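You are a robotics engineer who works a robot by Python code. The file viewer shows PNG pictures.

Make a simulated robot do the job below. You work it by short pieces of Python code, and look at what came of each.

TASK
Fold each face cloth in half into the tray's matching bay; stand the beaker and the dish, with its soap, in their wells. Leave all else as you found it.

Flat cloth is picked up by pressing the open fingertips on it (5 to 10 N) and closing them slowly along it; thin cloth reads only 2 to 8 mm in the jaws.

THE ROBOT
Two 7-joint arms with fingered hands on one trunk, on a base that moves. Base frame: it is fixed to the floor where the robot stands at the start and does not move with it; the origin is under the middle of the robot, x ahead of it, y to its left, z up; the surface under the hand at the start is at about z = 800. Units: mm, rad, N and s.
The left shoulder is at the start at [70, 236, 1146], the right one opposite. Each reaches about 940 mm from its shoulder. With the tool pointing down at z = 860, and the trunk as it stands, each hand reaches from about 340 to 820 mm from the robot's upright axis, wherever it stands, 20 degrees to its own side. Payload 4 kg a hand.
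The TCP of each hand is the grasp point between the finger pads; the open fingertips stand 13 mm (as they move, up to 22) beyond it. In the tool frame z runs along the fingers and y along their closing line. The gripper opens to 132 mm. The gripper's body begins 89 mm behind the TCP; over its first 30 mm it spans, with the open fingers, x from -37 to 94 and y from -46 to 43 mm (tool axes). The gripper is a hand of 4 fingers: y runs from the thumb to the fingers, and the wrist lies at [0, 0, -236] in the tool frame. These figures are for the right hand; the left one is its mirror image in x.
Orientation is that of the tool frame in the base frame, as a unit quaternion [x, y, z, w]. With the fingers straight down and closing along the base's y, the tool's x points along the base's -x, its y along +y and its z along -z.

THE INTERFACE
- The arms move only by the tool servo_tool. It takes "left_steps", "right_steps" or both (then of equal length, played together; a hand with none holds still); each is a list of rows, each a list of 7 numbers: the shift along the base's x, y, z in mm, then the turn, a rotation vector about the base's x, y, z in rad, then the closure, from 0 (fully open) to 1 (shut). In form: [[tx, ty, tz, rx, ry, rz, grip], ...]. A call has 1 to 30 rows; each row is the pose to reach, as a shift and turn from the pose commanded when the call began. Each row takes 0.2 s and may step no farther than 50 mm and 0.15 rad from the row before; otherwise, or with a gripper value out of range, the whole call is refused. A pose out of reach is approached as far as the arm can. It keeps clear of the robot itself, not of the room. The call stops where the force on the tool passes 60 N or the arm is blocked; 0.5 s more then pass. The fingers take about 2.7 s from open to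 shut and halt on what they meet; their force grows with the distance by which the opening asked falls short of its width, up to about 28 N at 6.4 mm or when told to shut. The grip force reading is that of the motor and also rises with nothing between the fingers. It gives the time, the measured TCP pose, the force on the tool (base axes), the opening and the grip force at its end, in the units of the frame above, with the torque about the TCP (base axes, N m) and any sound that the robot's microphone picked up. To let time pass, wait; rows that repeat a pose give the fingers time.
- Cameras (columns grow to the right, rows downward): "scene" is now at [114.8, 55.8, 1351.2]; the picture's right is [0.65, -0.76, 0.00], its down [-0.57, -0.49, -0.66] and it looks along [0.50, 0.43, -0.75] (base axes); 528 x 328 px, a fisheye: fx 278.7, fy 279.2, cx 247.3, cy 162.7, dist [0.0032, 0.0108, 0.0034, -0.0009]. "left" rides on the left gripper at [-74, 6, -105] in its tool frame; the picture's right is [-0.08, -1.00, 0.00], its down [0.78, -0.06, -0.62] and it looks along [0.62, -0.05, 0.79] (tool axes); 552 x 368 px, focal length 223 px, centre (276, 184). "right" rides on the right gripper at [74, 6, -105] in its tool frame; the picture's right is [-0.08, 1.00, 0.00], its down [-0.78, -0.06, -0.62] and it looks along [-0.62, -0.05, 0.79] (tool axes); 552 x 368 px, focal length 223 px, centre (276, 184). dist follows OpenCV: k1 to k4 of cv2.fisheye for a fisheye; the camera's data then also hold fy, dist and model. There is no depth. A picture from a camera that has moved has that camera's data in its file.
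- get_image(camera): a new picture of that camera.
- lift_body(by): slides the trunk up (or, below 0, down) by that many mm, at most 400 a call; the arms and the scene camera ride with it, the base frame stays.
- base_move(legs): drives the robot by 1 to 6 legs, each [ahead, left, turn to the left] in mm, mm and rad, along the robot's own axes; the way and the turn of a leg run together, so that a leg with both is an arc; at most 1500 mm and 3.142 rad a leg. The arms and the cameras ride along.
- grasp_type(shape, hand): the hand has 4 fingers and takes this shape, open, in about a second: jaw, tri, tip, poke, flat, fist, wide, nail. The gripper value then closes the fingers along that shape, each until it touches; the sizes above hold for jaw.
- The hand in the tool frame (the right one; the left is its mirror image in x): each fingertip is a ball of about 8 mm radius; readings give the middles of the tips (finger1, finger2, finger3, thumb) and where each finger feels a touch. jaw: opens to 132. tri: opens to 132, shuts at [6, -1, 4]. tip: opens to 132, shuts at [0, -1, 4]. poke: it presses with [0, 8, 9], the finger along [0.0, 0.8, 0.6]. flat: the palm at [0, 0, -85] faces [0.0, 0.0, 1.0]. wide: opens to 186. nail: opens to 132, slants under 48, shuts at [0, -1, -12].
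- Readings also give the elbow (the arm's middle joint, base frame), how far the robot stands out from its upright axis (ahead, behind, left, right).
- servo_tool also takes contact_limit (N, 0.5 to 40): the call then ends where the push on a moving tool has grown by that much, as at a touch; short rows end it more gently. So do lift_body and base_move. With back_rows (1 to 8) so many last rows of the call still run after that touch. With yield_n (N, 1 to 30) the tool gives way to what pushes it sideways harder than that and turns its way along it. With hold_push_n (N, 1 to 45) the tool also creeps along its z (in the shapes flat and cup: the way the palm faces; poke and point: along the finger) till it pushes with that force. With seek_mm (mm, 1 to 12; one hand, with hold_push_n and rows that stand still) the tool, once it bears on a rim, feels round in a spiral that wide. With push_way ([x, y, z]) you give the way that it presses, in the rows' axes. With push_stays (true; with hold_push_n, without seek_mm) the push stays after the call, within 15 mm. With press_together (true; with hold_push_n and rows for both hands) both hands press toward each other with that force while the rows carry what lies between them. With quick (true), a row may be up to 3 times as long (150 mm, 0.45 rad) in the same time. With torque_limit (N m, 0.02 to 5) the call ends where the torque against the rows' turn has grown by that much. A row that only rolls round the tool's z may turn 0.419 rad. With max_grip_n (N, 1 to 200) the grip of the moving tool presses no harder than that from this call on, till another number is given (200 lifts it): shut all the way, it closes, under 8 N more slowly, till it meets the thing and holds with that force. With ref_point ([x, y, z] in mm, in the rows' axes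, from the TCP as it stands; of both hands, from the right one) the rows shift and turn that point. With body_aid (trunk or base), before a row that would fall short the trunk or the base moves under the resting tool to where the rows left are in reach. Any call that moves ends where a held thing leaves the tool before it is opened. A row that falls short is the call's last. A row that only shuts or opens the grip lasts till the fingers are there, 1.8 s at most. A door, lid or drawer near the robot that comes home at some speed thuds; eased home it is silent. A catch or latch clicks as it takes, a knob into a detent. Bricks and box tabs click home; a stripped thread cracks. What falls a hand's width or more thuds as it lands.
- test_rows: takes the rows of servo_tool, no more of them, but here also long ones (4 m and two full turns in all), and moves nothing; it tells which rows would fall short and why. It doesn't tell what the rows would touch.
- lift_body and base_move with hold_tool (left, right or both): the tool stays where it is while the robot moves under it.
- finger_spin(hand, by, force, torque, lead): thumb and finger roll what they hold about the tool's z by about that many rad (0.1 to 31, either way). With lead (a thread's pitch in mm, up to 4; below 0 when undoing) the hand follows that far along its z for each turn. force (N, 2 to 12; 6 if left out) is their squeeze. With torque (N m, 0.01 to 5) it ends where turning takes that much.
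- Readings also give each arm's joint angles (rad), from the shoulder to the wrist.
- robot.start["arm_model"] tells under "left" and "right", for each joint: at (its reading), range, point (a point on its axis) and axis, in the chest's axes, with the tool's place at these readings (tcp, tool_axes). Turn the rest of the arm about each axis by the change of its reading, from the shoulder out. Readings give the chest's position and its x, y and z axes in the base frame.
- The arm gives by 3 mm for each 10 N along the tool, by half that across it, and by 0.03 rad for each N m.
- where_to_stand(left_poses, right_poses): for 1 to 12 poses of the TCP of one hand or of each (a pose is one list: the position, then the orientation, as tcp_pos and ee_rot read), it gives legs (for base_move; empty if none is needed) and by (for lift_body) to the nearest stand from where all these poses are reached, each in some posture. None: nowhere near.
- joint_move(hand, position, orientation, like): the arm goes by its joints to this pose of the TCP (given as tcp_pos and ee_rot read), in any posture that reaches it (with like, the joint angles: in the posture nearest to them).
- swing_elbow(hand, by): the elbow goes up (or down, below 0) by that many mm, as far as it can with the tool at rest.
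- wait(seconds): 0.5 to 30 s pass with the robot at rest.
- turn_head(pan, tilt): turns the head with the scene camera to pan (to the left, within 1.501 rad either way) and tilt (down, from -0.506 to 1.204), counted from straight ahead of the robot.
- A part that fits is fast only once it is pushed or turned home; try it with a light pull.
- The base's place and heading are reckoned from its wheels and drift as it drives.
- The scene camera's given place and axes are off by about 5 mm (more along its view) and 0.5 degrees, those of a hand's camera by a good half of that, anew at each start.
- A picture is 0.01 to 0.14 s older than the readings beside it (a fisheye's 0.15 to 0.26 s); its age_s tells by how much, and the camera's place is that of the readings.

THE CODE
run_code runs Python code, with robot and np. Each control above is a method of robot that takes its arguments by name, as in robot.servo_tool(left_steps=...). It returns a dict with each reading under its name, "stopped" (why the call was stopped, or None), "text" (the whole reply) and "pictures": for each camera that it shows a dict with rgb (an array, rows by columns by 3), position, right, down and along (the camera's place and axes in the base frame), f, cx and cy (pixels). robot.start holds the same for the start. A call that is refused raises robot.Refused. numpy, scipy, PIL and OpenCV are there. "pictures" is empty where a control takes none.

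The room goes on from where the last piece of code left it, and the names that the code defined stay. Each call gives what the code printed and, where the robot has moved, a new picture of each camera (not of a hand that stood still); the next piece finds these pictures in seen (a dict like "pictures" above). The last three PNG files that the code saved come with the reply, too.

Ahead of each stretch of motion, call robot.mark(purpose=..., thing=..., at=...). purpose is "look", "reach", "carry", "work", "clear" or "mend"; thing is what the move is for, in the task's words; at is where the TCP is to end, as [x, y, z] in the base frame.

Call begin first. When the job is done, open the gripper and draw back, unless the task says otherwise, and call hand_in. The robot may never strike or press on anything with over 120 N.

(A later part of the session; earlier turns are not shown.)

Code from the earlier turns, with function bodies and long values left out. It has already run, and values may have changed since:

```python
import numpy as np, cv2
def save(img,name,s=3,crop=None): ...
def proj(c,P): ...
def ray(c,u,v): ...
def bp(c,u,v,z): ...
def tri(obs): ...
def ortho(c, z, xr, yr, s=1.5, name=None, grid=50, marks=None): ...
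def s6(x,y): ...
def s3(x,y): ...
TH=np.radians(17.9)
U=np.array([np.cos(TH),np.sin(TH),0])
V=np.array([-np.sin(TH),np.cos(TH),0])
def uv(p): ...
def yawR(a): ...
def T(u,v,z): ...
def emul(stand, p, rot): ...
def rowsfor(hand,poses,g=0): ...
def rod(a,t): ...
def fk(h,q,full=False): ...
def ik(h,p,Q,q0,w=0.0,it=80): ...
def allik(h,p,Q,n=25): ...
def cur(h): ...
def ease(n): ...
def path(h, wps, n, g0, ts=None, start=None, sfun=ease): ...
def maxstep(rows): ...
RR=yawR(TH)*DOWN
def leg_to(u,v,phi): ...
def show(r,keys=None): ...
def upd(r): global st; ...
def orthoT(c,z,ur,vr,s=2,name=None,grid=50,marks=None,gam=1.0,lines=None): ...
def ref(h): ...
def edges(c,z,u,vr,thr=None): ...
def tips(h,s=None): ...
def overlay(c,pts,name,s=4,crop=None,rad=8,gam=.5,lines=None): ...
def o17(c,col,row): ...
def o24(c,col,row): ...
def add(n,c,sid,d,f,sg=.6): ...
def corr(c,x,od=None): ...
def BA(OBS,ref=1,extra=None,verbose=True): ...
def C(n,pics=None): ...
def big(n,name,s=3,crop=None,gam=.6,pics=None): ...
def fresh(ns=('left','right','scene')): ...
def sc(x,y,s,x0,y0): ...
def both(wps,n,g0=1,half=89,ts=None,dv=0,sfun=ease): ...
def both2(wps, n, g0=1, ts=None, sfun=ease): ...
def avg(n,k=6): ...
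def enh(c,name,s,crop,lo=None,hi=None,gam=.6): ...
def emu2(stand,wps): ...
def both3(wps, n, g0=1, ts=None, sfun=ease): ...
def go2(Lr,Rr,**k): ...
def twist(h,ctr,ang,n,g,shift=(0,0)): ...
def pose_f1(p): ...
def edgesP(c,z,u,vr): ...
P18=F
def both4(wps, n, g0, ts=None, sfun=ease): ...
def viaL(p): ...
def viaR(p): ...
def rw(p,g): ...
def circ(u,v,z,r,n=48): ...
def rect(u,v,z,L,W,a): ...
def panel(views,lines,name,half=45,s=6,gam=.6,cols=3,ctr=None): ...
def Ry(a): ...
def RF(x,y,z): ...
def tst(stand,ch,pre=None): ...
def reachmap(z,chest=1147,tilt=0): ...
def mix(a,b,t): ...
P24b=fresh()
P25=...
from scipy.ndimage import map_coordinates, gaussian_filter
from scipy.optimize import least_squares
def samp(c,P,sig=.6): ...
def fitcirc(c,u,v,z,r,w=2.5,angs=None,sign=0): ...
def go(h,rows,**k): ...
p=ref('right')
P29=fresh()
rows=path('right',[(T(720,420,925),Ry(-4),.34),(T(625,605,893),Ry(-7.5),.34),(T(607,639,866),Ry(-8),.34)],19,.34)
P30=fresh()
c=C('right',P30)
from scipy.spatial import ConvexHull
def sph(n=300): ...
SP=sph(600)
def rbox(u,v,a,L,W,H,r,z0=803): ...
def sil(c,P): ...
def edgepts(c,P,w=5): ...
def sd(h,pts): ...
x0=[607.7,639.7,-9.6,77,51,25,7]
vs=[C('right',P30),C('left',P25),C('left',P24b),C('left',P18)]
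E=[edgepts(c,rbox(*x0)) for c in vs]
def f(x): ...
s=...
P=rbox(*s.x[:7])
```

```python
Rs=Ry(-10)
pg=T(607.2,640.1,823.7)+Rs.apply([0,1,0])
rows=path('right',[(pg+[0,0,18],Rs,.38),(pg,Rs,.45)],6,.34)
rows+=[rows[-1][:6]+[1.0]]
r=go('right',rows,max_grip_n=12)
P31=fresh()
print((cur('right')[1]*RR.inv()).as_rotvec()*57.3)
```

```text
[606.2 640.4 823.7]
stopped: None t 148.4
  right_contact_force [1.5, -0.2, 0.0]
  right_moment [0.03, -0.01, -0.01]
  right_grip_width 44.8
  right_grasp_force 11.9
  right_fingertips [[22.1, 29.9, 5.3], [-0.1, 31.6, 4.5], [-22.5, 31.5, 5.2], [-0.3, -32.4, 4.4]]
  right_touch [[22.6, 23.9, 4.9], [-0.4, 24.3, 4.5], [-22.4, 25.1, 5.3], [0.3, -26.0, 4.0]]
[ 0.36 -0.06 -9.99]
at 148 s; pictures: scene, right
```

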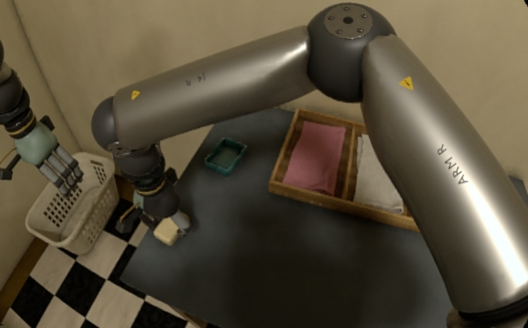

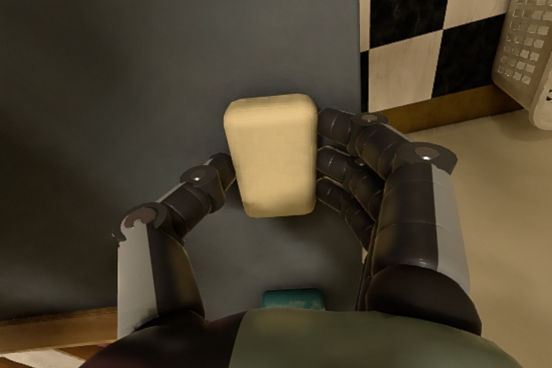

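```python
def fitrect(c,u,v,z,L,W,a,w=2.5,sign=-1,sides=(0,1,2,3),n=9,frac=.75):
    def axes(a): a=np.radians(a); e=np.array([np.cos(a),np.sin(a)]); return e,np.array([-e[1],e[0]])
    e,f=axes(a); obs=[]; d=np.arange(-w,w,.1)
    for k in sides:
        nrm,tan,h,l=[(e,f,L/2,W/2),(-e,f,L/2,W/2),(f,e,W/2,L/2),(-f,e,W/2,L/2)][k]
        for t in np.linspace(-frac,frac,n):
            Q=np.array([u,v])+tan*l*t+nrm*(h+d[:,None])
            S=samp(c,np.array([T(*q,z) for q in Q])); g=np.gradient(S,axis=0)
            m=np.linalg.norm(g,axis=1) if sign==0 else sign*g.sum(1)
            obs.append((k,Q[np.argmax(gaussian_filter(m,3))]))
    def res(x):
        e,f=axes(x[4]); return [ (q-x[:2])@[e,-e,f,-f][k]-x[2+k//2]/2 for k,q in obs]+list(.01*(x-[u,v,L,W,a]))
    s=least_squares(res,[u,v,L,W,a],loss='soft_l1',f_scale=.3); return s.x.round(1),round(float(np.median(abs(s.fun))),2)
for P in (P24b,P25):
    for z in (824,826,828): print(z,fitrect(C('right',P),841,600.5,z,99.5,71,-9))
panel([C('scene',P31),C('right',P30),C('right',P25),C('right',P24b)],[rect(841,600.5,826,99.5,71,-9)],'a.png',half=55,s=7,cols=2)
c=C('right',P31); print(cur('right')[0])
e=edgepts(c,rbox(607.2,640.1,-10,77.2,49.7,28,9.6))
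ff=lambda x: sd(sil(c,rbox(*x,77.2,49.7,28,9.6)),e)
s=least_squares(ff,[607.2,640.1,-10],loss='soft_l1',f_scale=.4,jac=lambda x:np.array([(ff(x+np.eye(3)[i]*.2)-ff(x-np.eye(3)[i]*.2))/.4 for i in range(3)]).T); print(s.x)
```

```text
824 (array([842. , 599.9, 100.6,  72.6,  -9.3]), 0.28)
826 (array([841.2, 599.7,  99.7,  72. ,  -9.5]), 0.23)
828 (array([840.2, 599.4,  99. ,  71.2,  -9.8]), 0.23)
824 (array([842. , 599.6, 101.1,  72.6,  -9.8]), 0.2)
826 (array([840.3, 599.8, 100.1,  72.5, -10.1]), 0.2)
828 (array([838.7, 600.1,  99.3,  72. , -10. ]), 0.18)
[380.  795.7 823.7]
[606.01 638.93  -9.71]
at 148 s; pictures: a.png
```

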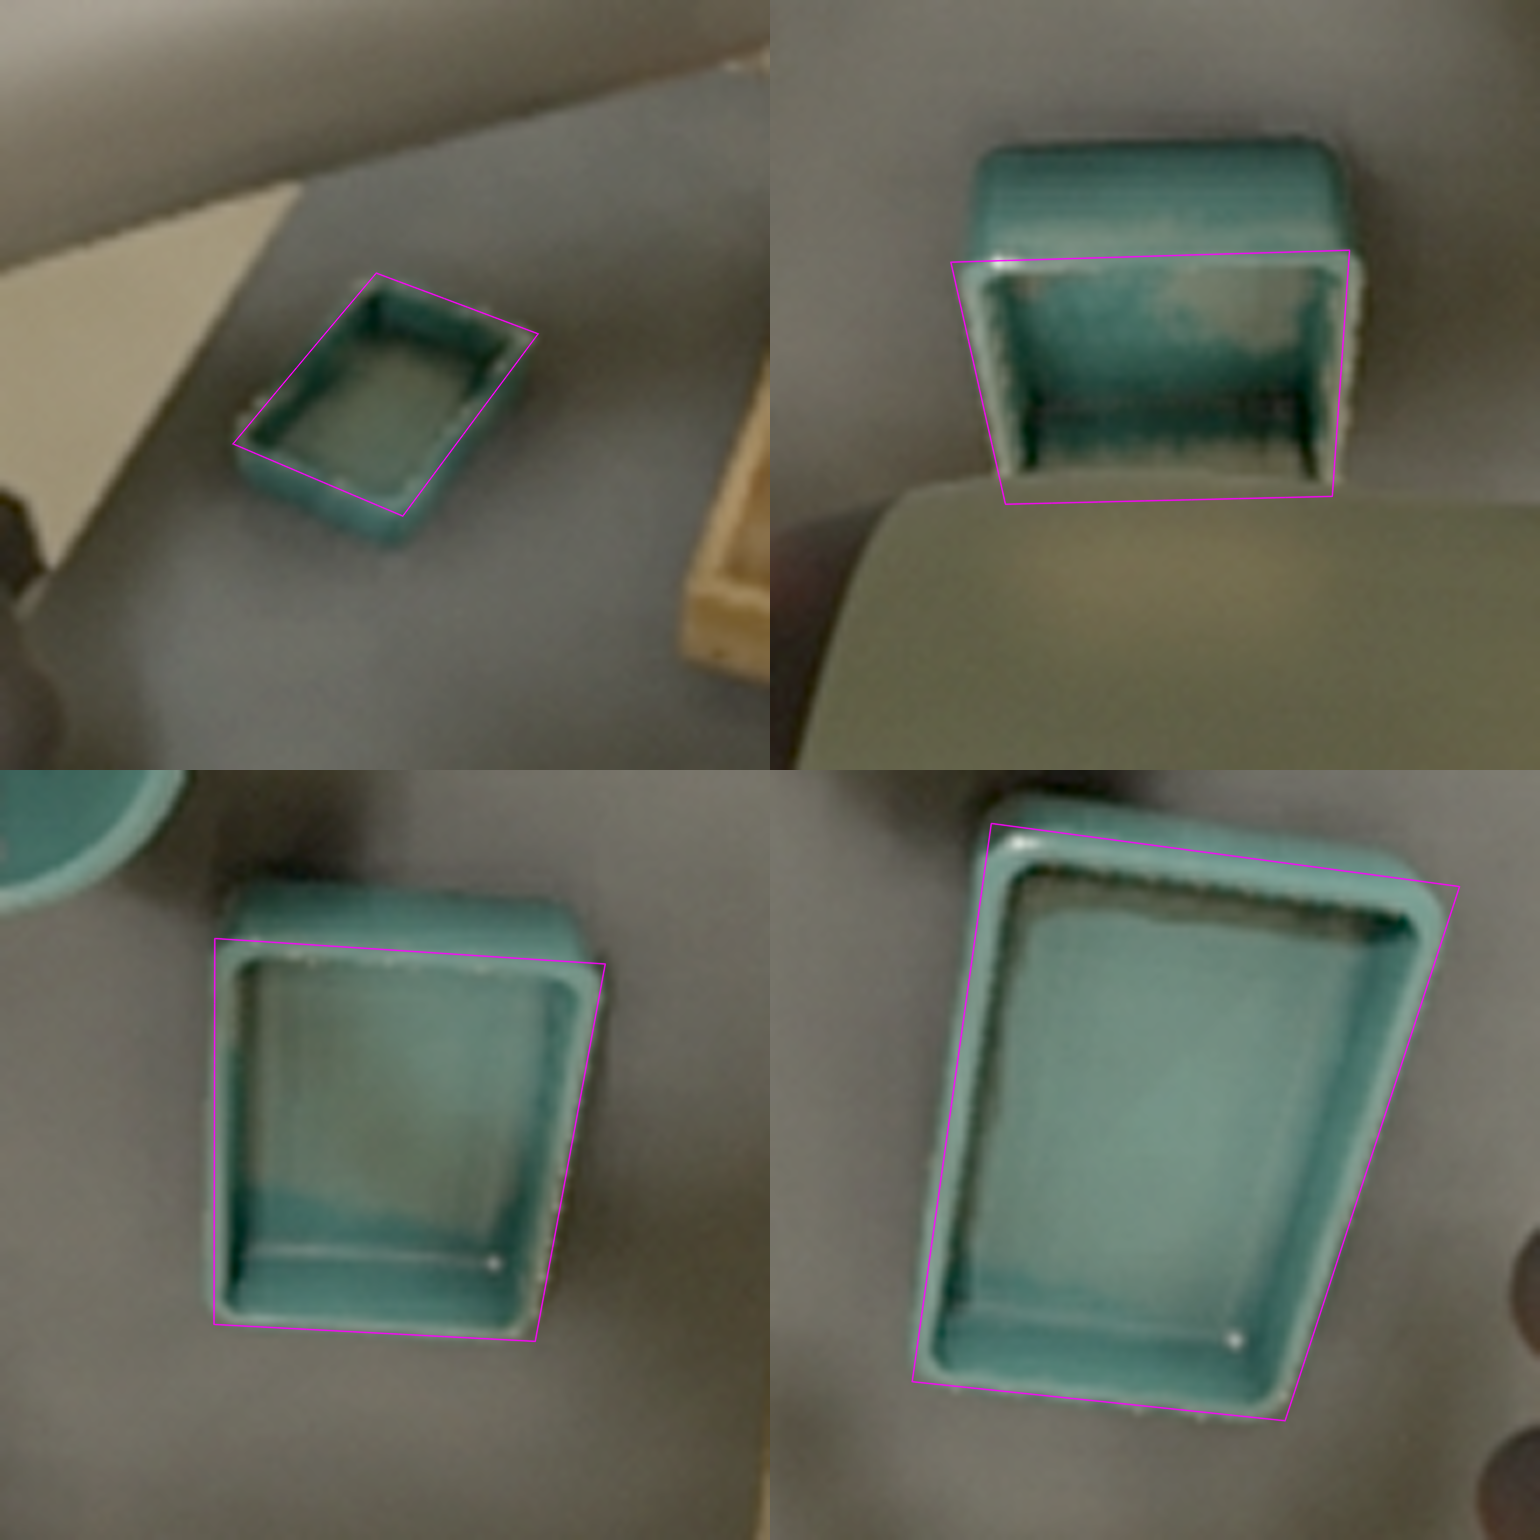

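```python
pd=T(840.8,601.5,841)
robot.mark(purpose="carry",thing="soap",at=[float(x) for x in pd])
rows=path('right',[(T(608,640,845),Rs,1),(T(660,631,868),Rs,1),(T(800,608,868),Rs,1),(T(839.5,601.7,857),Rs,1),(pd,Rs,1)],17,1,ts=[0,.13,.3,.63,.85,1])
print(maxstep(rows),[np.round(uv(cur('right')[0]+np.array(x[:3]))) for x in rows])
r=go('right',rows)
P32=fresh()
big('right','r.png',4,(150,30,420,280),.7,P32)
```

```text
(np.float64(38.52652542717571), np.float64(0.0024077093133414813)) [array([606., 640., 828.]), array([607., 640., 834.]), array([608., 640., 842.]), array([613., 639., 852.]), array([634., 635., 863.]), array([662., 631., 868.]), array([694., 625., 868.]), array([732., 619., 868.]), array([769., 613., 868.]), array([797., 608., 868.]), array([816., 606., 867.]), array([831., 603., 863.]), array([839., 602., 858.]), array([840., 602., 854.]), array([841., 602., 849.]), array([841., 602., 844.]), array([841., 602., 841.])]
[840.4 601.2 841.2]
stopped: None t 152.1
  right_contact_force [0.1, -0.2, -1.5]
  right_moment [-0.01, 0.01, -0.02]
  right_grip_width 44.7
  right_grasp_force 12.4
  right_fingertips [[22.9, 29.9, 6.3], [0.1, 30.1, 5.9], [-22.5, 31.5, 5.2], [-0.3, -32.4, 4.4]]
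  right_touch [[22.4, 24.2, 6.2], [-0.2, 24.2, 5.2], [-22.6, 24.8, 4.8], [0.4, -26.6, 3.2]]
at 152 s; pictures: scene, right, r.png
```

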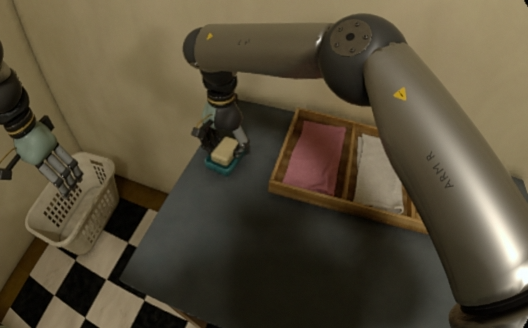

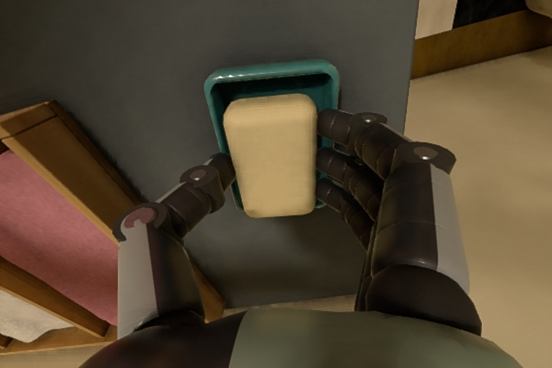

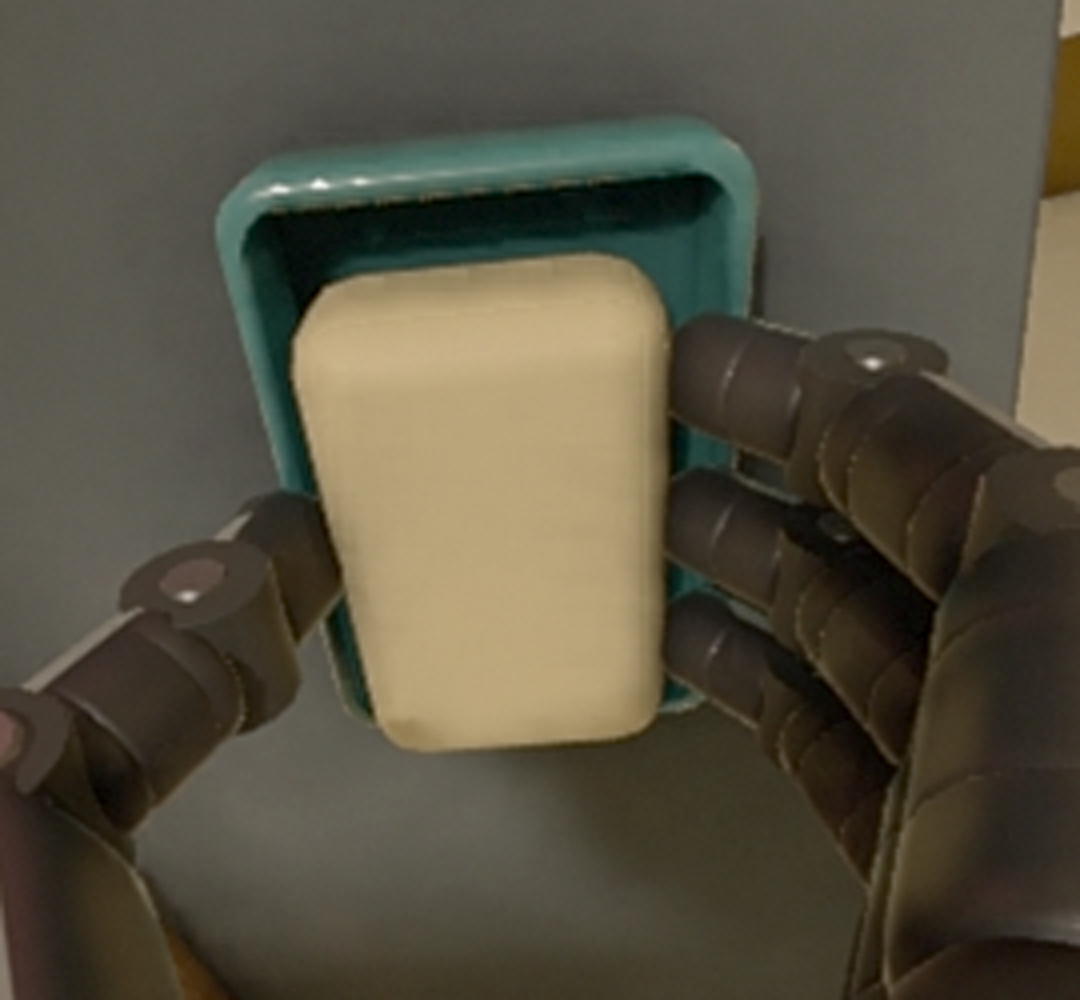

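```python
robot.mark(purpose="clear",thing="soap",at=[float(x) for x in pd])
r=go('right',[[0,0,-.5,0,0,0,.6],[0,0,-.5,0,0,0,.32]])
P33=fresh()
c=C('right',P33)
for z in (824,826,828): print(z,fitrect(c,840.7,600,z,92,64,-9.8,sign=1,sides=(0,1,2,3)),fitrect(c,840.7,600,z,99.7,72,-9.8,sign=0,w=1.8))
overlay(c,tips('right'),'r.png',4,(130,30,440,280),8,.7,[rect(840.7,600,826,99.7,72,-9.8),rect(840.7,600,803,99.7,72,-9.8)])
```

```text
[840.8 600.  840.7]
stopped: None t 154.3
  right_contact_force [-0.5, 0.2, -0.3]
  right_moment [0.02, 0.03, 0.01]
  right_grip_width 87.2
  right_grasp_force 0.1
  right_fingertips [[23.5, 51.8, 6.2], [-0.1, 53.0, 5.3], [-22.6, 52.2, 5.6], [0.5, -53.7, 4.0]]
824 (array([841. , 601.8,  92.9,  65.1,  -9.7]), 0.06) (array([841.3, 600.2,  98.2,  68.9,  -9.6]), 0.15)
826 (array([839.9, 602.4,  91.4,  64.3,  -9.8]), 0.07) (array([840.6, 601.7,  96.9,  71.8, -10. ]), 0.07)
828 (array([839.3, 602.5,  91. ,  63.4,  -9.7]), 0.07) (array([840.9, 601.1,  98.4,  72.7, -10.3]), 0.48)
at 154 s; pictures: scene, right, r.png
```

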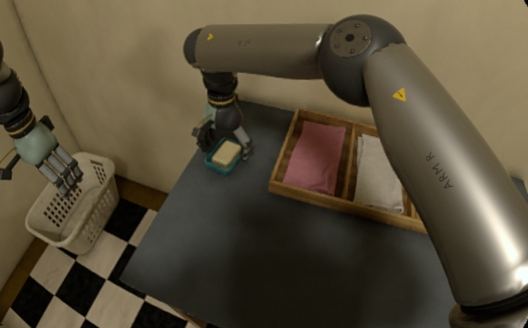

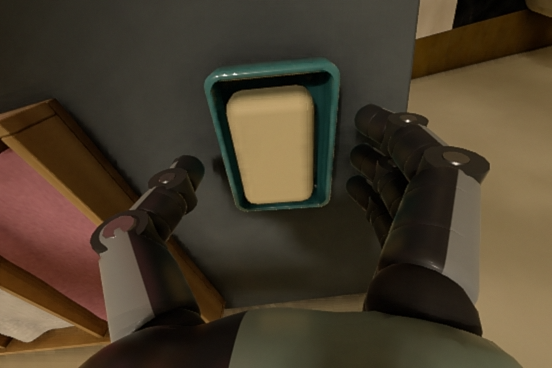

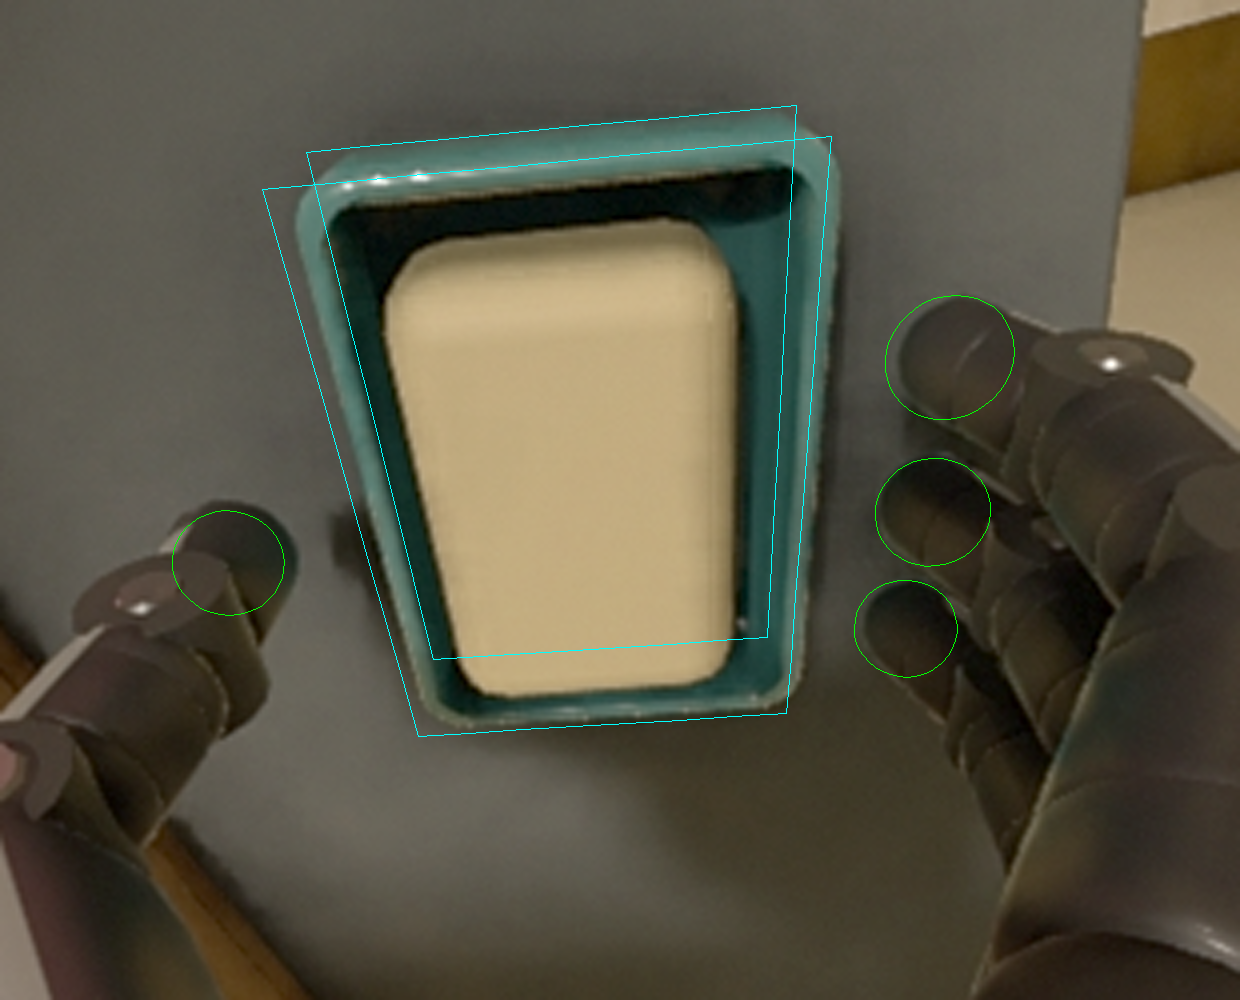

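```python
Rd=Ry(-9.8)
pg=T(840.3,601.5,825.2)
robot.mark(purpose="reach",thing="dish with its soap",at=[float(x) for x in pg])
rows=path('right',[(pg,Rd,.32)],4,.32)
rows+=[rows[-1][:6]+[1.0]]
r=go('right',rows,max_grip_n=15)
P34=fresh()
c=C('right',P34)
print((cur('right')[1]*RR.inv()).as_rotvec()*57.3)
for z in (824,826,828): print(z,fitrect(c,840,602,z,91.5,64.3,-9.8,sign=1,sides=(0,1,2,3)))
overlay(c,tips('right'),'r.png',4,(130,30,440,280),8,.7,[rect(840,602,826,91.5,64.3,-9.8)])
```

```text
[841.7 601.  825.5]
stopped: None t 157.9
  right_contact_force [0.3, 0.9, 0.2]
  right_moment [0.0, 0.0, 0.02]
  right_grip_width 66.4
  right_grasp_force 15.0
  right_fingertips [[22.4, 40.9, 4.1], [-0.5, 40.7, 4.2], [-23.5, 41.4, 5.1], [-0.4, -42.8, 2.8]]
  right_touch [[22.7, 35.0, 5.2], [0.1, 34.5, 4.6], [-22.9, 34.8, 5.1], [-0.2, -36.4, 3.7]]
[ 0.1   0.13 -9.99]
824 (array([840.6, 600.1,  88.5,  65.5,  -9.9]), 0.08)
826 (array([841.8, 599.6,  91.7,  65.1,  -9.7]), 0.07)
828 (array([841.5, 599.7,  92.5,  63.7,  -9.8]), 0.09)
at 158 s; pictures: scene, right, r.png
```

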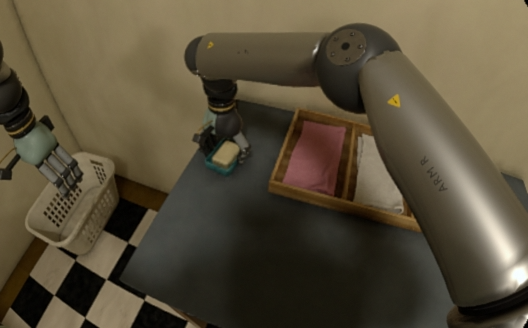

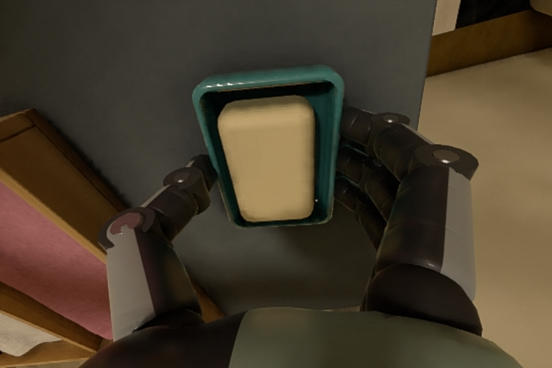

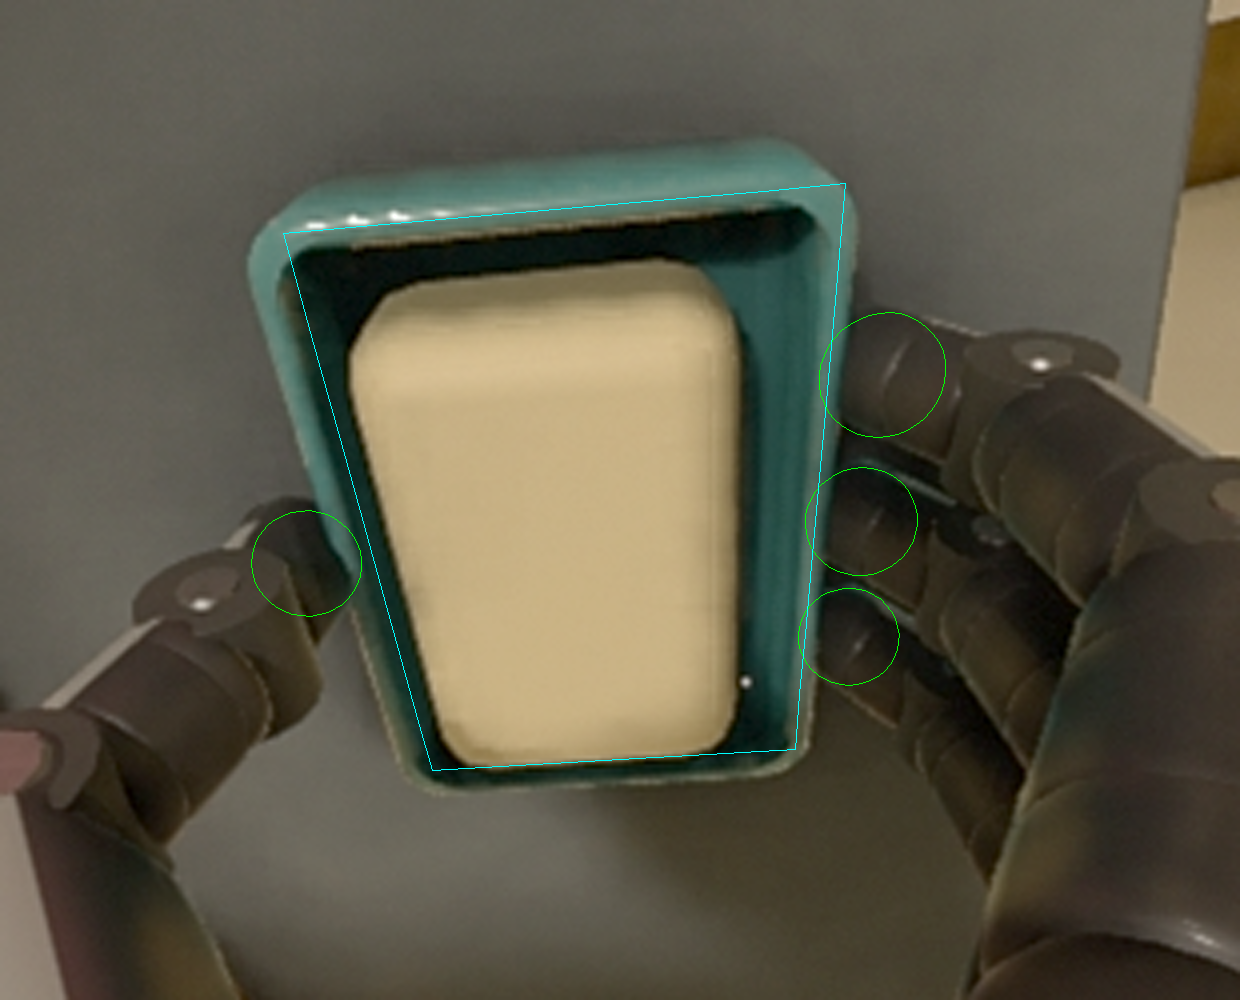

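```python
Rw=Ry(-91.0)
pw=T(851.4,47.9,832)
robot.mark(purpose="carry",thing="dish with its soap",at=[float(x) for x in pw])
rows=path('right',[(T(841.7,599,856),Ry(-10.5),1),(T(843,545,884),Ry(-19),1),(T(848,300,886),Ry(-57),1),(T(851,95,880),Ry(-87),1),(T(851.4,50,866),Ry(-90.8),1),(pw+[0,0,23],Rw,1)],27,1,ts=[0,.1,.23,.5,.77,.91,1])
print(maxstep(rows),[np.round(uv(cur('right')[0]+np.array(x[:3]))) for x in rows])
r=go('right',rows)
P35=fresh()
c=C('right',P35)
print((cur('right')[1]*RR.inv()).as_rotvec()*57.3)
p=ref('right')
print(fitrect(c,p[0]-1.4,p[1]-.3,p[2]+.5,91.7,65,-90.7,sign=1))
overlay(c,[],'r.png',3,None,8,.7,[rect(850.3,47.6,820,102.7,75.2,-90.7),[T(919.5,v,825) for v in (-12,50,108)],[T(781,v,840.5) for v in (-12,50,150)],circ(990.7,46,825,34.4)])
```

```text
(np.float64(50.52232516478292), np.float64(0.13668140614980245)) [array([842., 601., 830.]), array([842., 601., 837.]), array([842., 600., 844.]), array([842., 600., 852.]), array([842., 597., 861.]), array([842., 585., 871.]), array([842., 565., 880.]), array([843., 541., 884.]), array([844., 510., 885.]), array([845., 469., 885.]), array([846., 421., 886.]), array([847., 370., 886.]), array([848., 322., 886.]), array([848., 279., 886.]), array([849., 236., 886.]), array([850., 194., 885.]), array([850., 155., 883.]), array([851., 123., 882.]), array([851.,  98., 880.]), array([851.,  80., 878.]), array([851.,  64., 874.]), array([851.,  54., 869.]), array([851.,  50., 866.]), array([851.,  49., 862.]), array([851.,  48., 859.]), array([851.,  48., 857.]), array([851.,  48., 855.])]
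Traceback (most recent call last):
  File "code84", line 6, in <module>
    r=go('right',rows)
  File "code69", line 4, in go
    r=upd(robot.servo_tool(**{h+'_steps':rows},**k)); print(ref(h)); show(r,[h+'_contact',h+'_mom',h+'_mean',h+'_grip',h+'_grasp',h+'_fingertips',h+'_touch','sound']); return r
          ~~~~~~~~~~~~~~~~^^^^^^^^^^^^^^^^^^^^^^^^^
Refused: row 12 steps farther than a row can; nothing moved
at 158 s; pictures: scene
```

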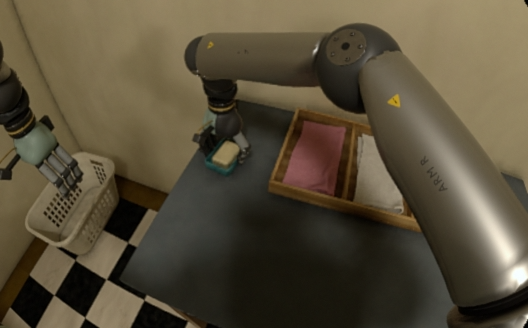

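```python
rows=path('right',[(T(841.7,599,856),Ry(-10.5),1),(T(843,545,884),Ry(-19),1),(T(848,300,886),Ry(-57),1),(T(851,95,880),Ry(-87),1),(T(851.4,50,866),Ry(-90.8),1),(pw+[0,0,23],Rw,1)],29,1,ts=[0,.09,.21,.5,.77,.92,1])
print(maxstep(rows))
r=go('right',rows)
P35=fresh()
c=C('right',P35)
print((cur('right')[1]*RR.inv()).as_rotvec()*57.3)
p=ref('right')
print(fitrect(c,p[0]-1.4,p[1]-.3,p[2]+.5,91.7,65,-90.7,sign=1))
overlay(c,[],'r.png',3,None,8,.7,[rect(850.3,47.6,820,102.7,75.2,-90.7),[T(919.5,v,825) for v in (-12,50,108)],[T(781,v,840.5) for v in (-12,50,150)],circ(990.7,46,825,34.4)])
```

```text
(np.float64(42.880943808362716), np.float64(0.11570804698564874))
[851.   48.6 855.2]
stopped: None t 164.8
  right_contact_force [-0.7, 0.3, -3.0]
  right_moment [0.03, 0.04, 0.0]
  right_grip_width 66.5
  right_grasp_force 15.1
  right_fingertips [[22.4, 40.9, 4.1], [-0.5, 40.7, 4.2], [-23.5, 41.4, 5.1], [-0.4, -42.8, 2.8]]
  right_touch [[23.2, 34.9, 4.4], [-0.4, 34.8, 4.8], [-23.0, 35.0, 5.1], [0.7, -37.8, 2.7]]
[ -0.61  -0.23 -90.91]
(array([848.4,  47.4,  94.7,  65.7, -90.5]), 0.09)
at 165 s; pictures: scene, right, r.png
```

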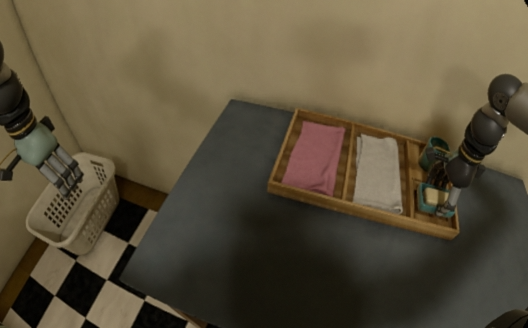

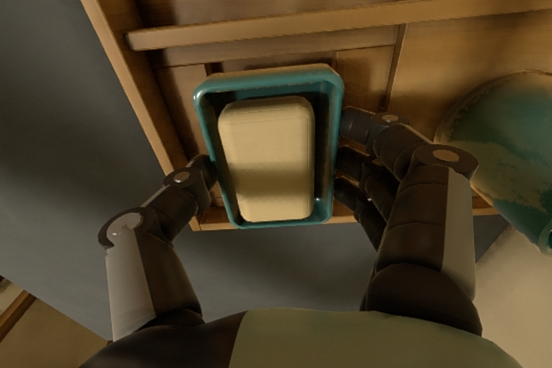

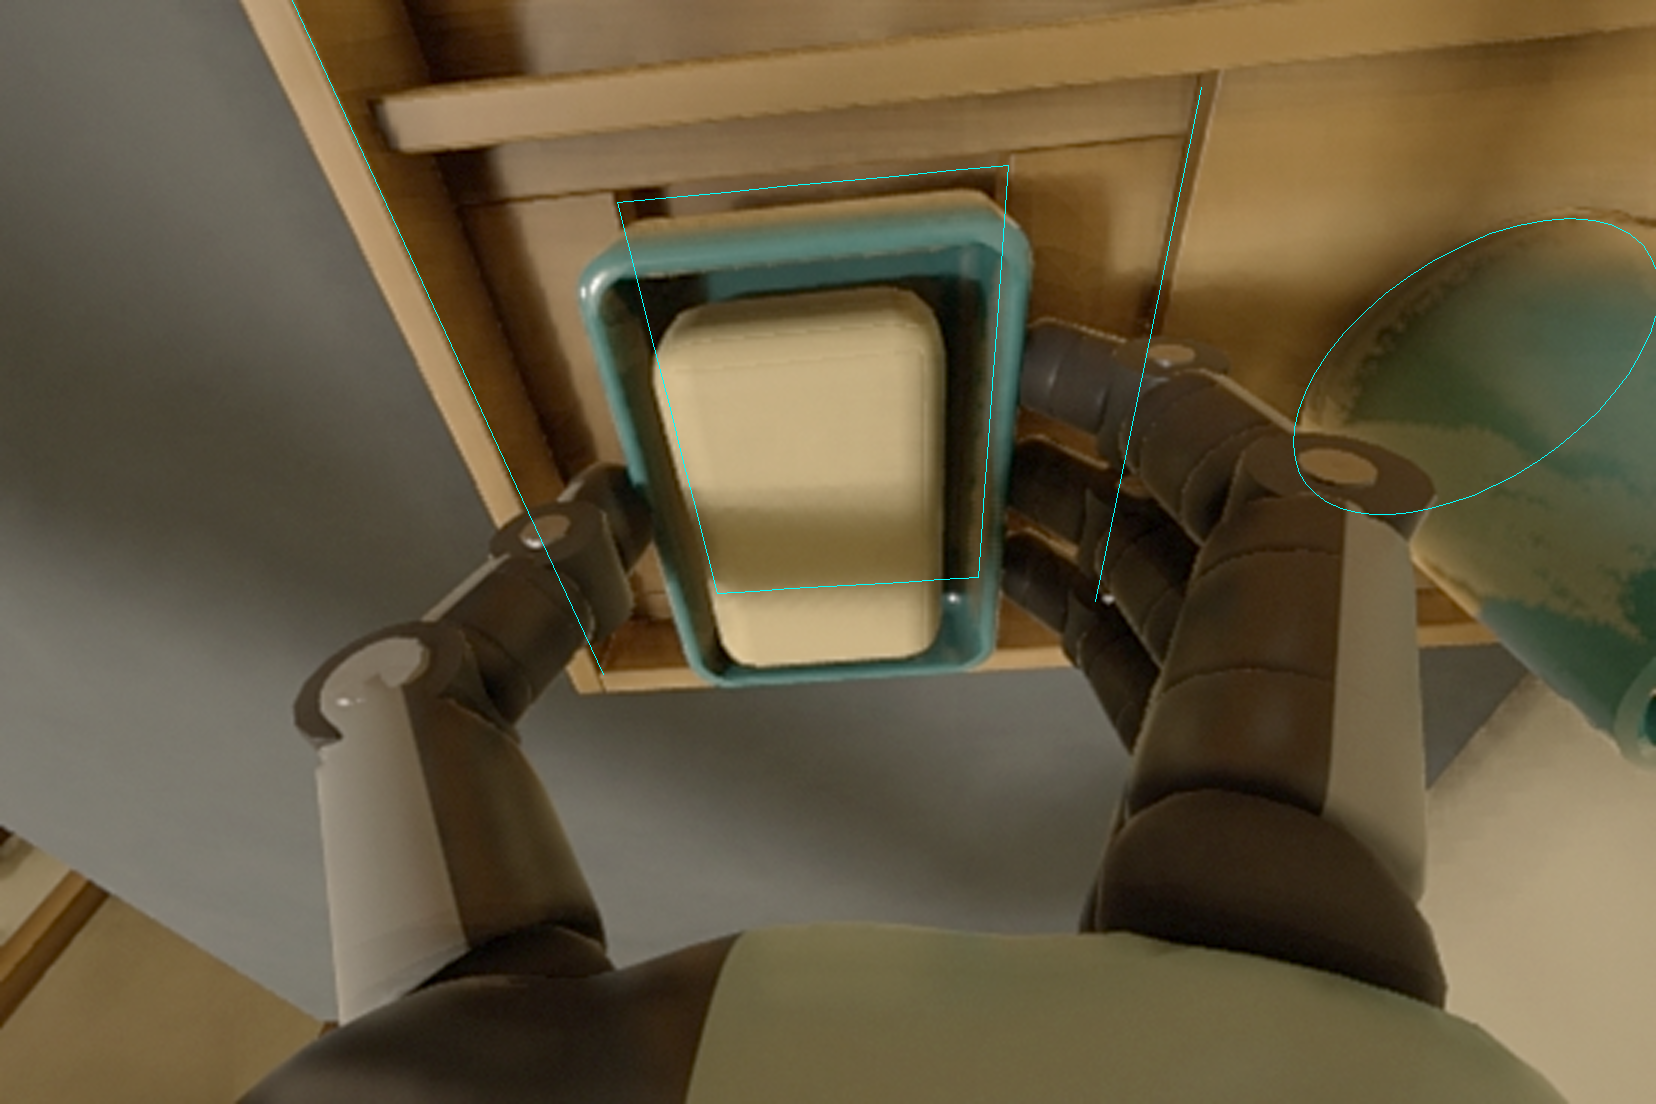

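```python
for k in range(3):
    Pk=fresh(); c=C('right',Pk)
    print('cam',uv(c['position']))
    for z in (820,822):
        a=uv(bp(c,*sc(613,191,3,0,0),z)); b=uv(bp(c,*sc(1012,154,3,0,0),z)); print(z,a,b,'mid',(a+b)/2,'w',np.linalg.norm(a-b).round(1),'yaw',np.degrees(np.arctan2(*(b-a)[[1,0]])).round(2))
    s1=uv(bp(c,*sc(470,206,3,0,0),821)); s2=uv(bp(c,*sc(1183,135,3,0,0),821)); print('seam',s1,s2,np.degrees(np.arctan2(*(s2-s1)[[1,0]])).round(2))
    for z in (855.5,857.5): print(z,fitrect(c,849,47.5,z,92.5,65,-90.5,sign=1))
big('right','r.png',7,(140,20,420,130),.7,P35)
```

```text
cam [857.6 123.3 964.2]
820 [813.1 101.3 820. ] [889.2 100.2 820. ] mid [851.15 100.75 820.  ] w 76.1 yaw -0.83
822 [813.7 101.6 822. ] [888.7 100.5 822. ] mid [851.2  101.05 822.  ] w 75.0 yaw -0.84
seam [785.  101.6 821. ] [919.8 100.4 821. ] -0.51
855.5 (array([847.4,  47.2,  94.8,  64. , -90.5]), 0.22)
857.5 (array([848.4,  48.4,  92.5,  64.8, -90.6]), 0.18)
cam [857.6 123.3 964.2]
820 [813.1 101.3 820. ] [889.2 100.2 820. ] mid [851.15 100.75 820.  ] w 76.1 yaw -0.83
822 [813.7 101.6 822. ] [888.7 100.5 822. ] mid [851.2  101.05 822.  ] w 75.0 yaw -0.84
seam [785.  101.6 821. ] [919.8 100.4 821. ] -0.51
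855.5 (array([848.2,  47.2,  94.9,  65.7, -90.5]), 0.22)
857.5 (array([848.4,  48.3,  92.6,  64.8, -90.7]), 0.25)
cam [857.6 123.3 964.2]
820 [813.1 101.3 820. ] [889.2 100.2 820. ] mid [851.15 100.75 820.  ] w 76.1 yaw -0.83
822 [813.7 101.6 822. ] [888.7 100.5 822. ] mid [851.2  101.05 822.  ] w 75.0 yaw -0.84
seam [785.  101.6 821. ] [919.8 100.4 821. ] -0.51
855.5 (array([848.2,  47.2,  94.8,  65.6, -90.4]), 0.23)
857.5 (array([848.5,  48.5,  92.8,  64.7, -90.7]), 0.19)
at 165 s; pictures: r.png
```

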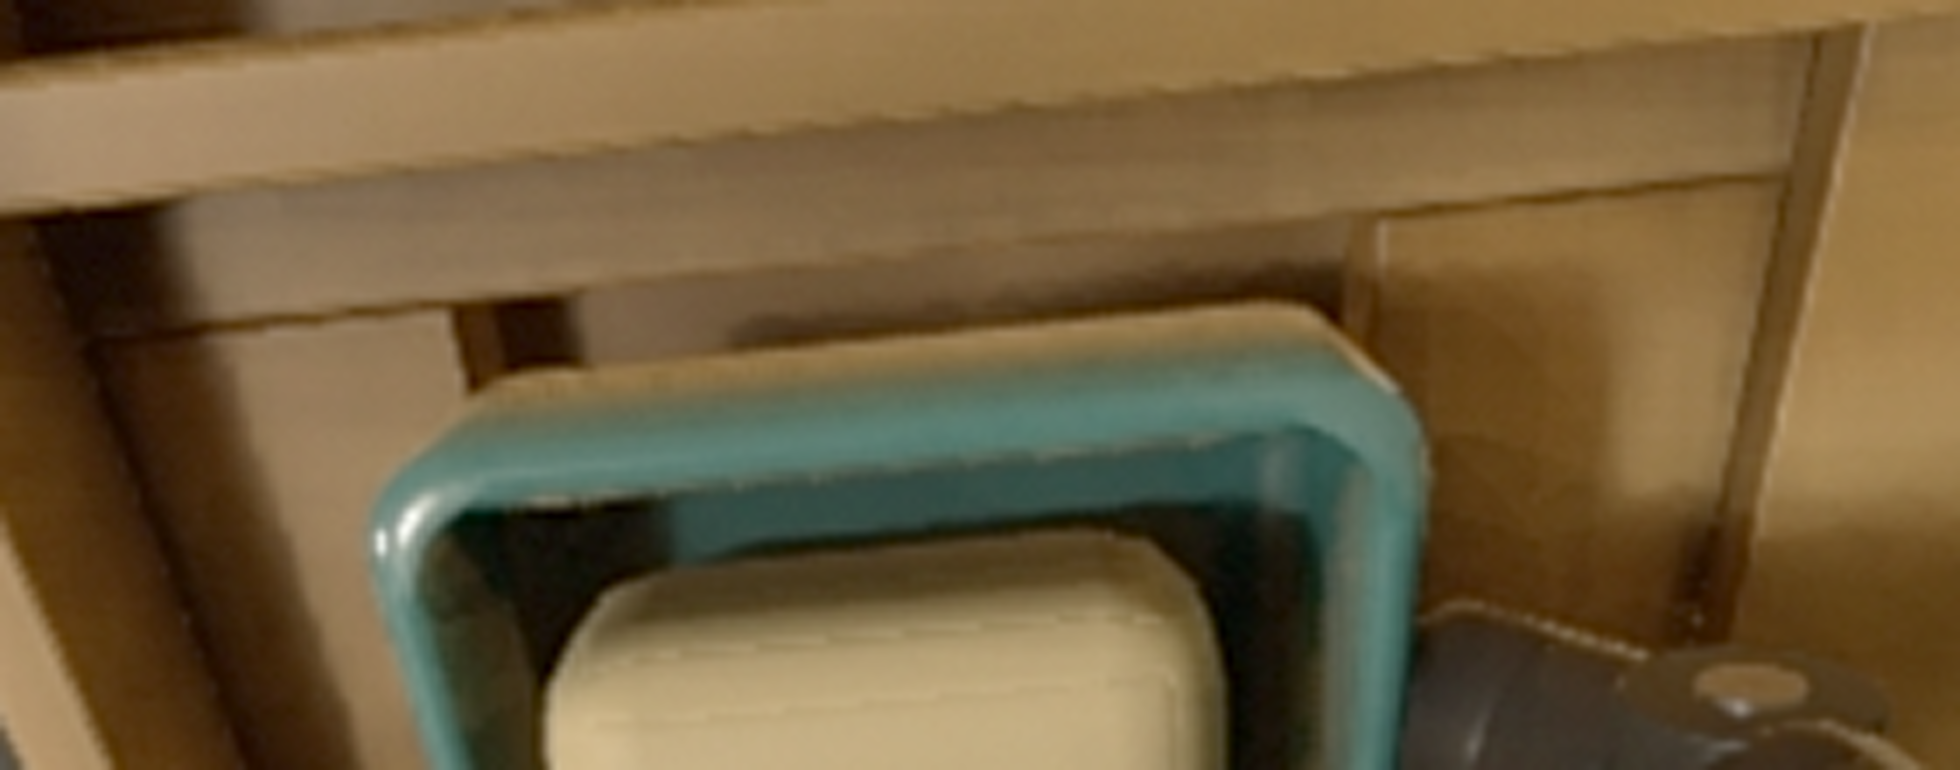

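```python
d=2.0*U+1.0*V
rows=[[d[0]*k,d[1]*k,-z,0,0,0,1] for k,z in ((.6,3),(1,7),(1,11),(1,14),(1,17),(1,19),(1,21),(1,22.5),(1,24),(1,25.5))]
r=go('right',rows,contact_limit=4)
P36=fresh()
big('right','r.png',4,(110,10,450,260),.7,P36)
```

```text
[852.3  50.3 834.1]
stopped: stopped in row 10 (right hand): the force on the tool changed by as much as was asked; the commanded pose now lies on the row's line, as far along as the tool got t 167.2
  right_contact_force [-0.6, -0.5, -0.2]
  right_moment [0.04, -0.11, 0.01]
  right_grip_width 66.4
  right_grasp_force 15.2
  right_fingertips [[22.4, 40.9, 4.1], [-0.5, 40.7, 4.2], [-23.5, 41.4, 5.1], [-0.4, -42.8, 2.8]]
  right_touch [[23.6, 35.4, 6.6], [-0.2, 36.4, 6.2], [-21.9, 36.1, 6.4], [-0.2, -37.4, 2.9]]
at 167 s; pictures: scene, right, r.png
```

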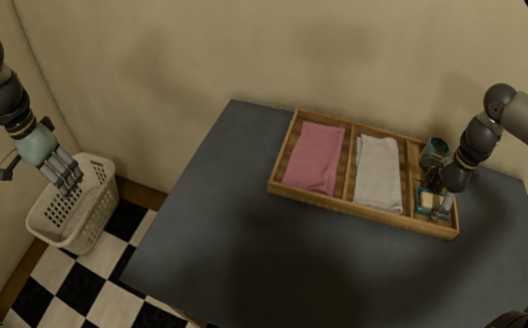

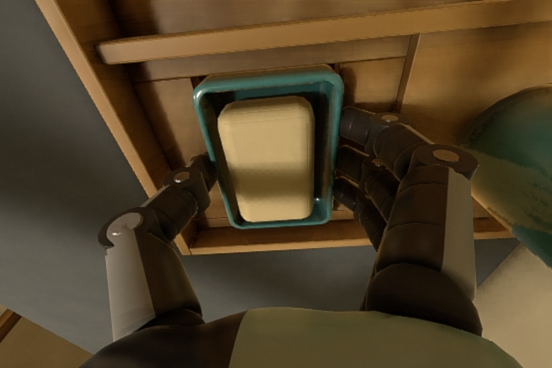

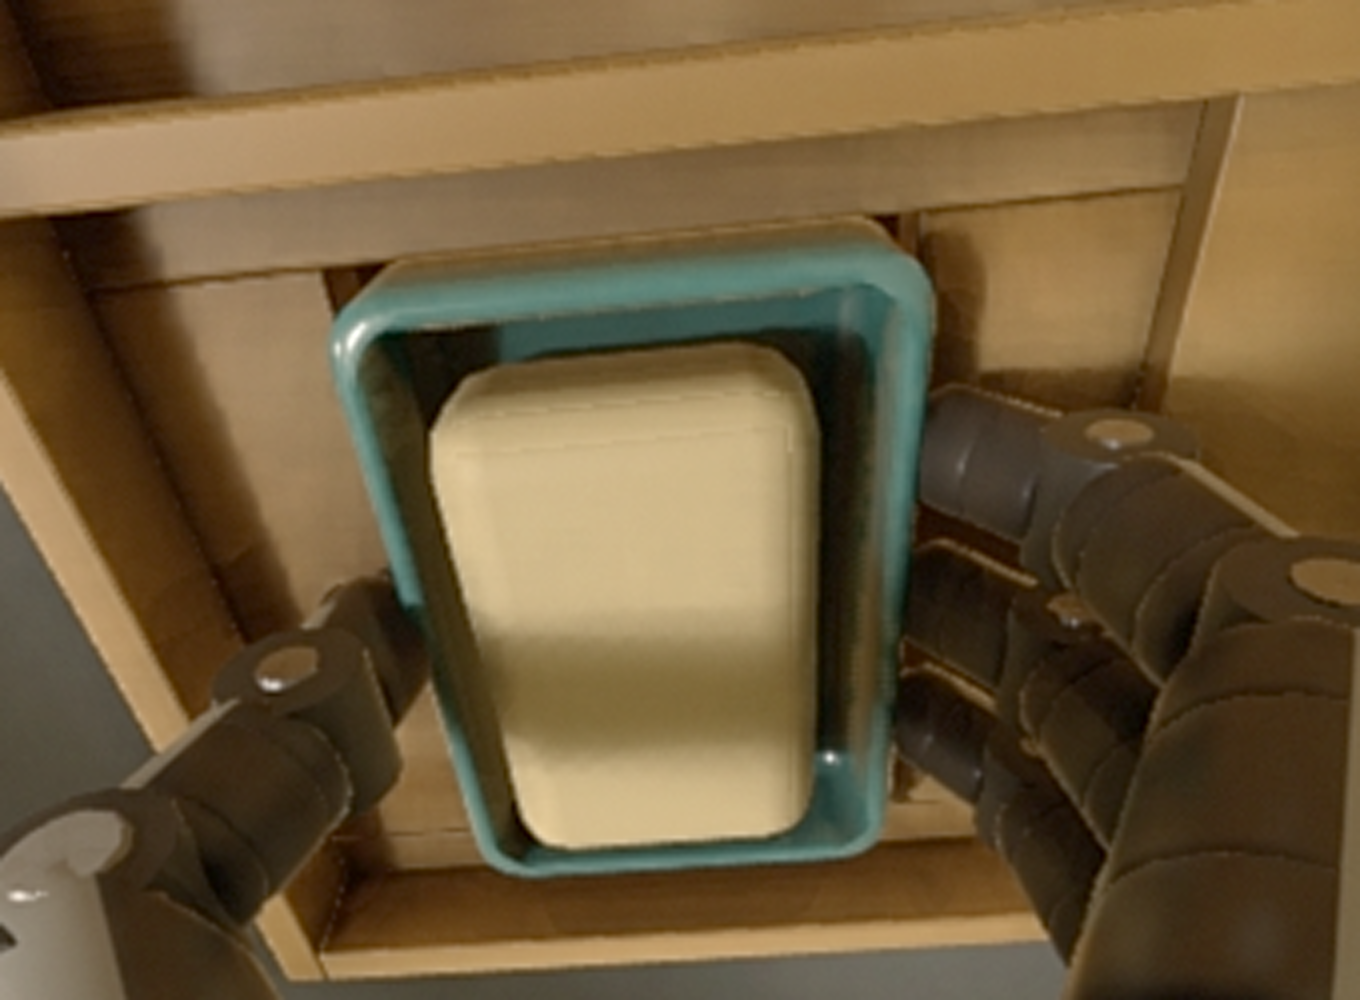

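```python
pe=T(690,235,945)
robot.mark(purpose="clear",thing="dish with its soap",at=[float(x) for x in pe])
r=go('right',[[0,0,0,0,0,0,.42]])
r0=cur('right')[1]; p=ref('right')
Rr=path('right',[(T(p[0]+.5,p[1],868),r0,.42),(T(815,95,915),Ry(-74),.3),(pe,Ry(-20),0)],18,.42,ts=[0,.17,.42,1])
Lr=[[0,0,0,0,0,0,max(0,.5-.04*(i+1))] for i in range(len(Rr))]
print(maxstep(Rr),[np.round(uv(cur('right')[0]+np.array(x[:3]))) for x in Rr[:9]])
```

```text
[852.4  50.3 834.3]
stopped: None t 168.7
  right_contact_force [-0.2, -0.1, 0.1]
  right_mean force [-0.6, -0.19, 0.15]
  right_moment [0.01, -0.01, 0.0]
  right_grip_width 76.2
  right_grasp_force 0.1
  right_fingertips [[23.0, 45.6, 5.9], [0.5, 45.5, 4.9], [-22.6, 46.8, 4.5], [0.8, -48.6, 3.0]]
  right_touch [None, None, [-25.0, 48.7, 13.8], None]
(np.float64(25.305086822769308), np.float64(0.11210363395371879)) [array([853.,  50., 839.]), array([853.,  50., 846.]), array([853.,  50., 855.]), array([853.,  50., 865.]), array([851.,  53., 877.]), array([842.,  64., 892.]), array([828.,  80., 906.]), array([814.,  96., 916.]), array([801., 112., 922.])]
at 169 s; pictures: scene, right
```

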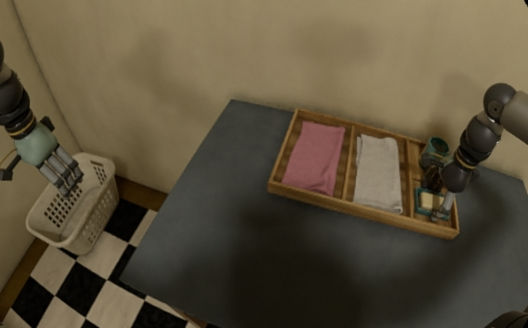

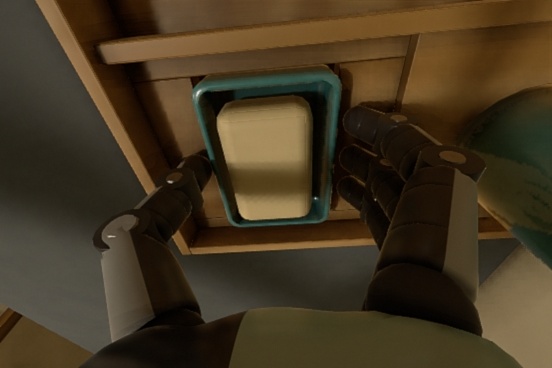

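```python
r=go2(Lr,Rr)
P37=fresh()
big('scene','s.png',7,(255,95,475,250),.75,P37)
big('right','r.png',3,None,.75,P37)
orthoT(C('scene',P37),815,(750,1100),(-50,500),3,'o.png',50,gam=.7)
```

```text
[551.9 862.6 949.5] [689.5 233.9 945.2]
stopped: None t 173.1
  left_contact_force [0.2, -0.6, -0.3]
  left_grip_width 131.6
  left_grasp_force 0.1
  right_contact_force [0.3, -0.5, -0.4]
  right_grip_width 132.1
  right_grasp_force 0.1
at 173 s; pictures: scene, right, left, s.png, r.png, o.png
```

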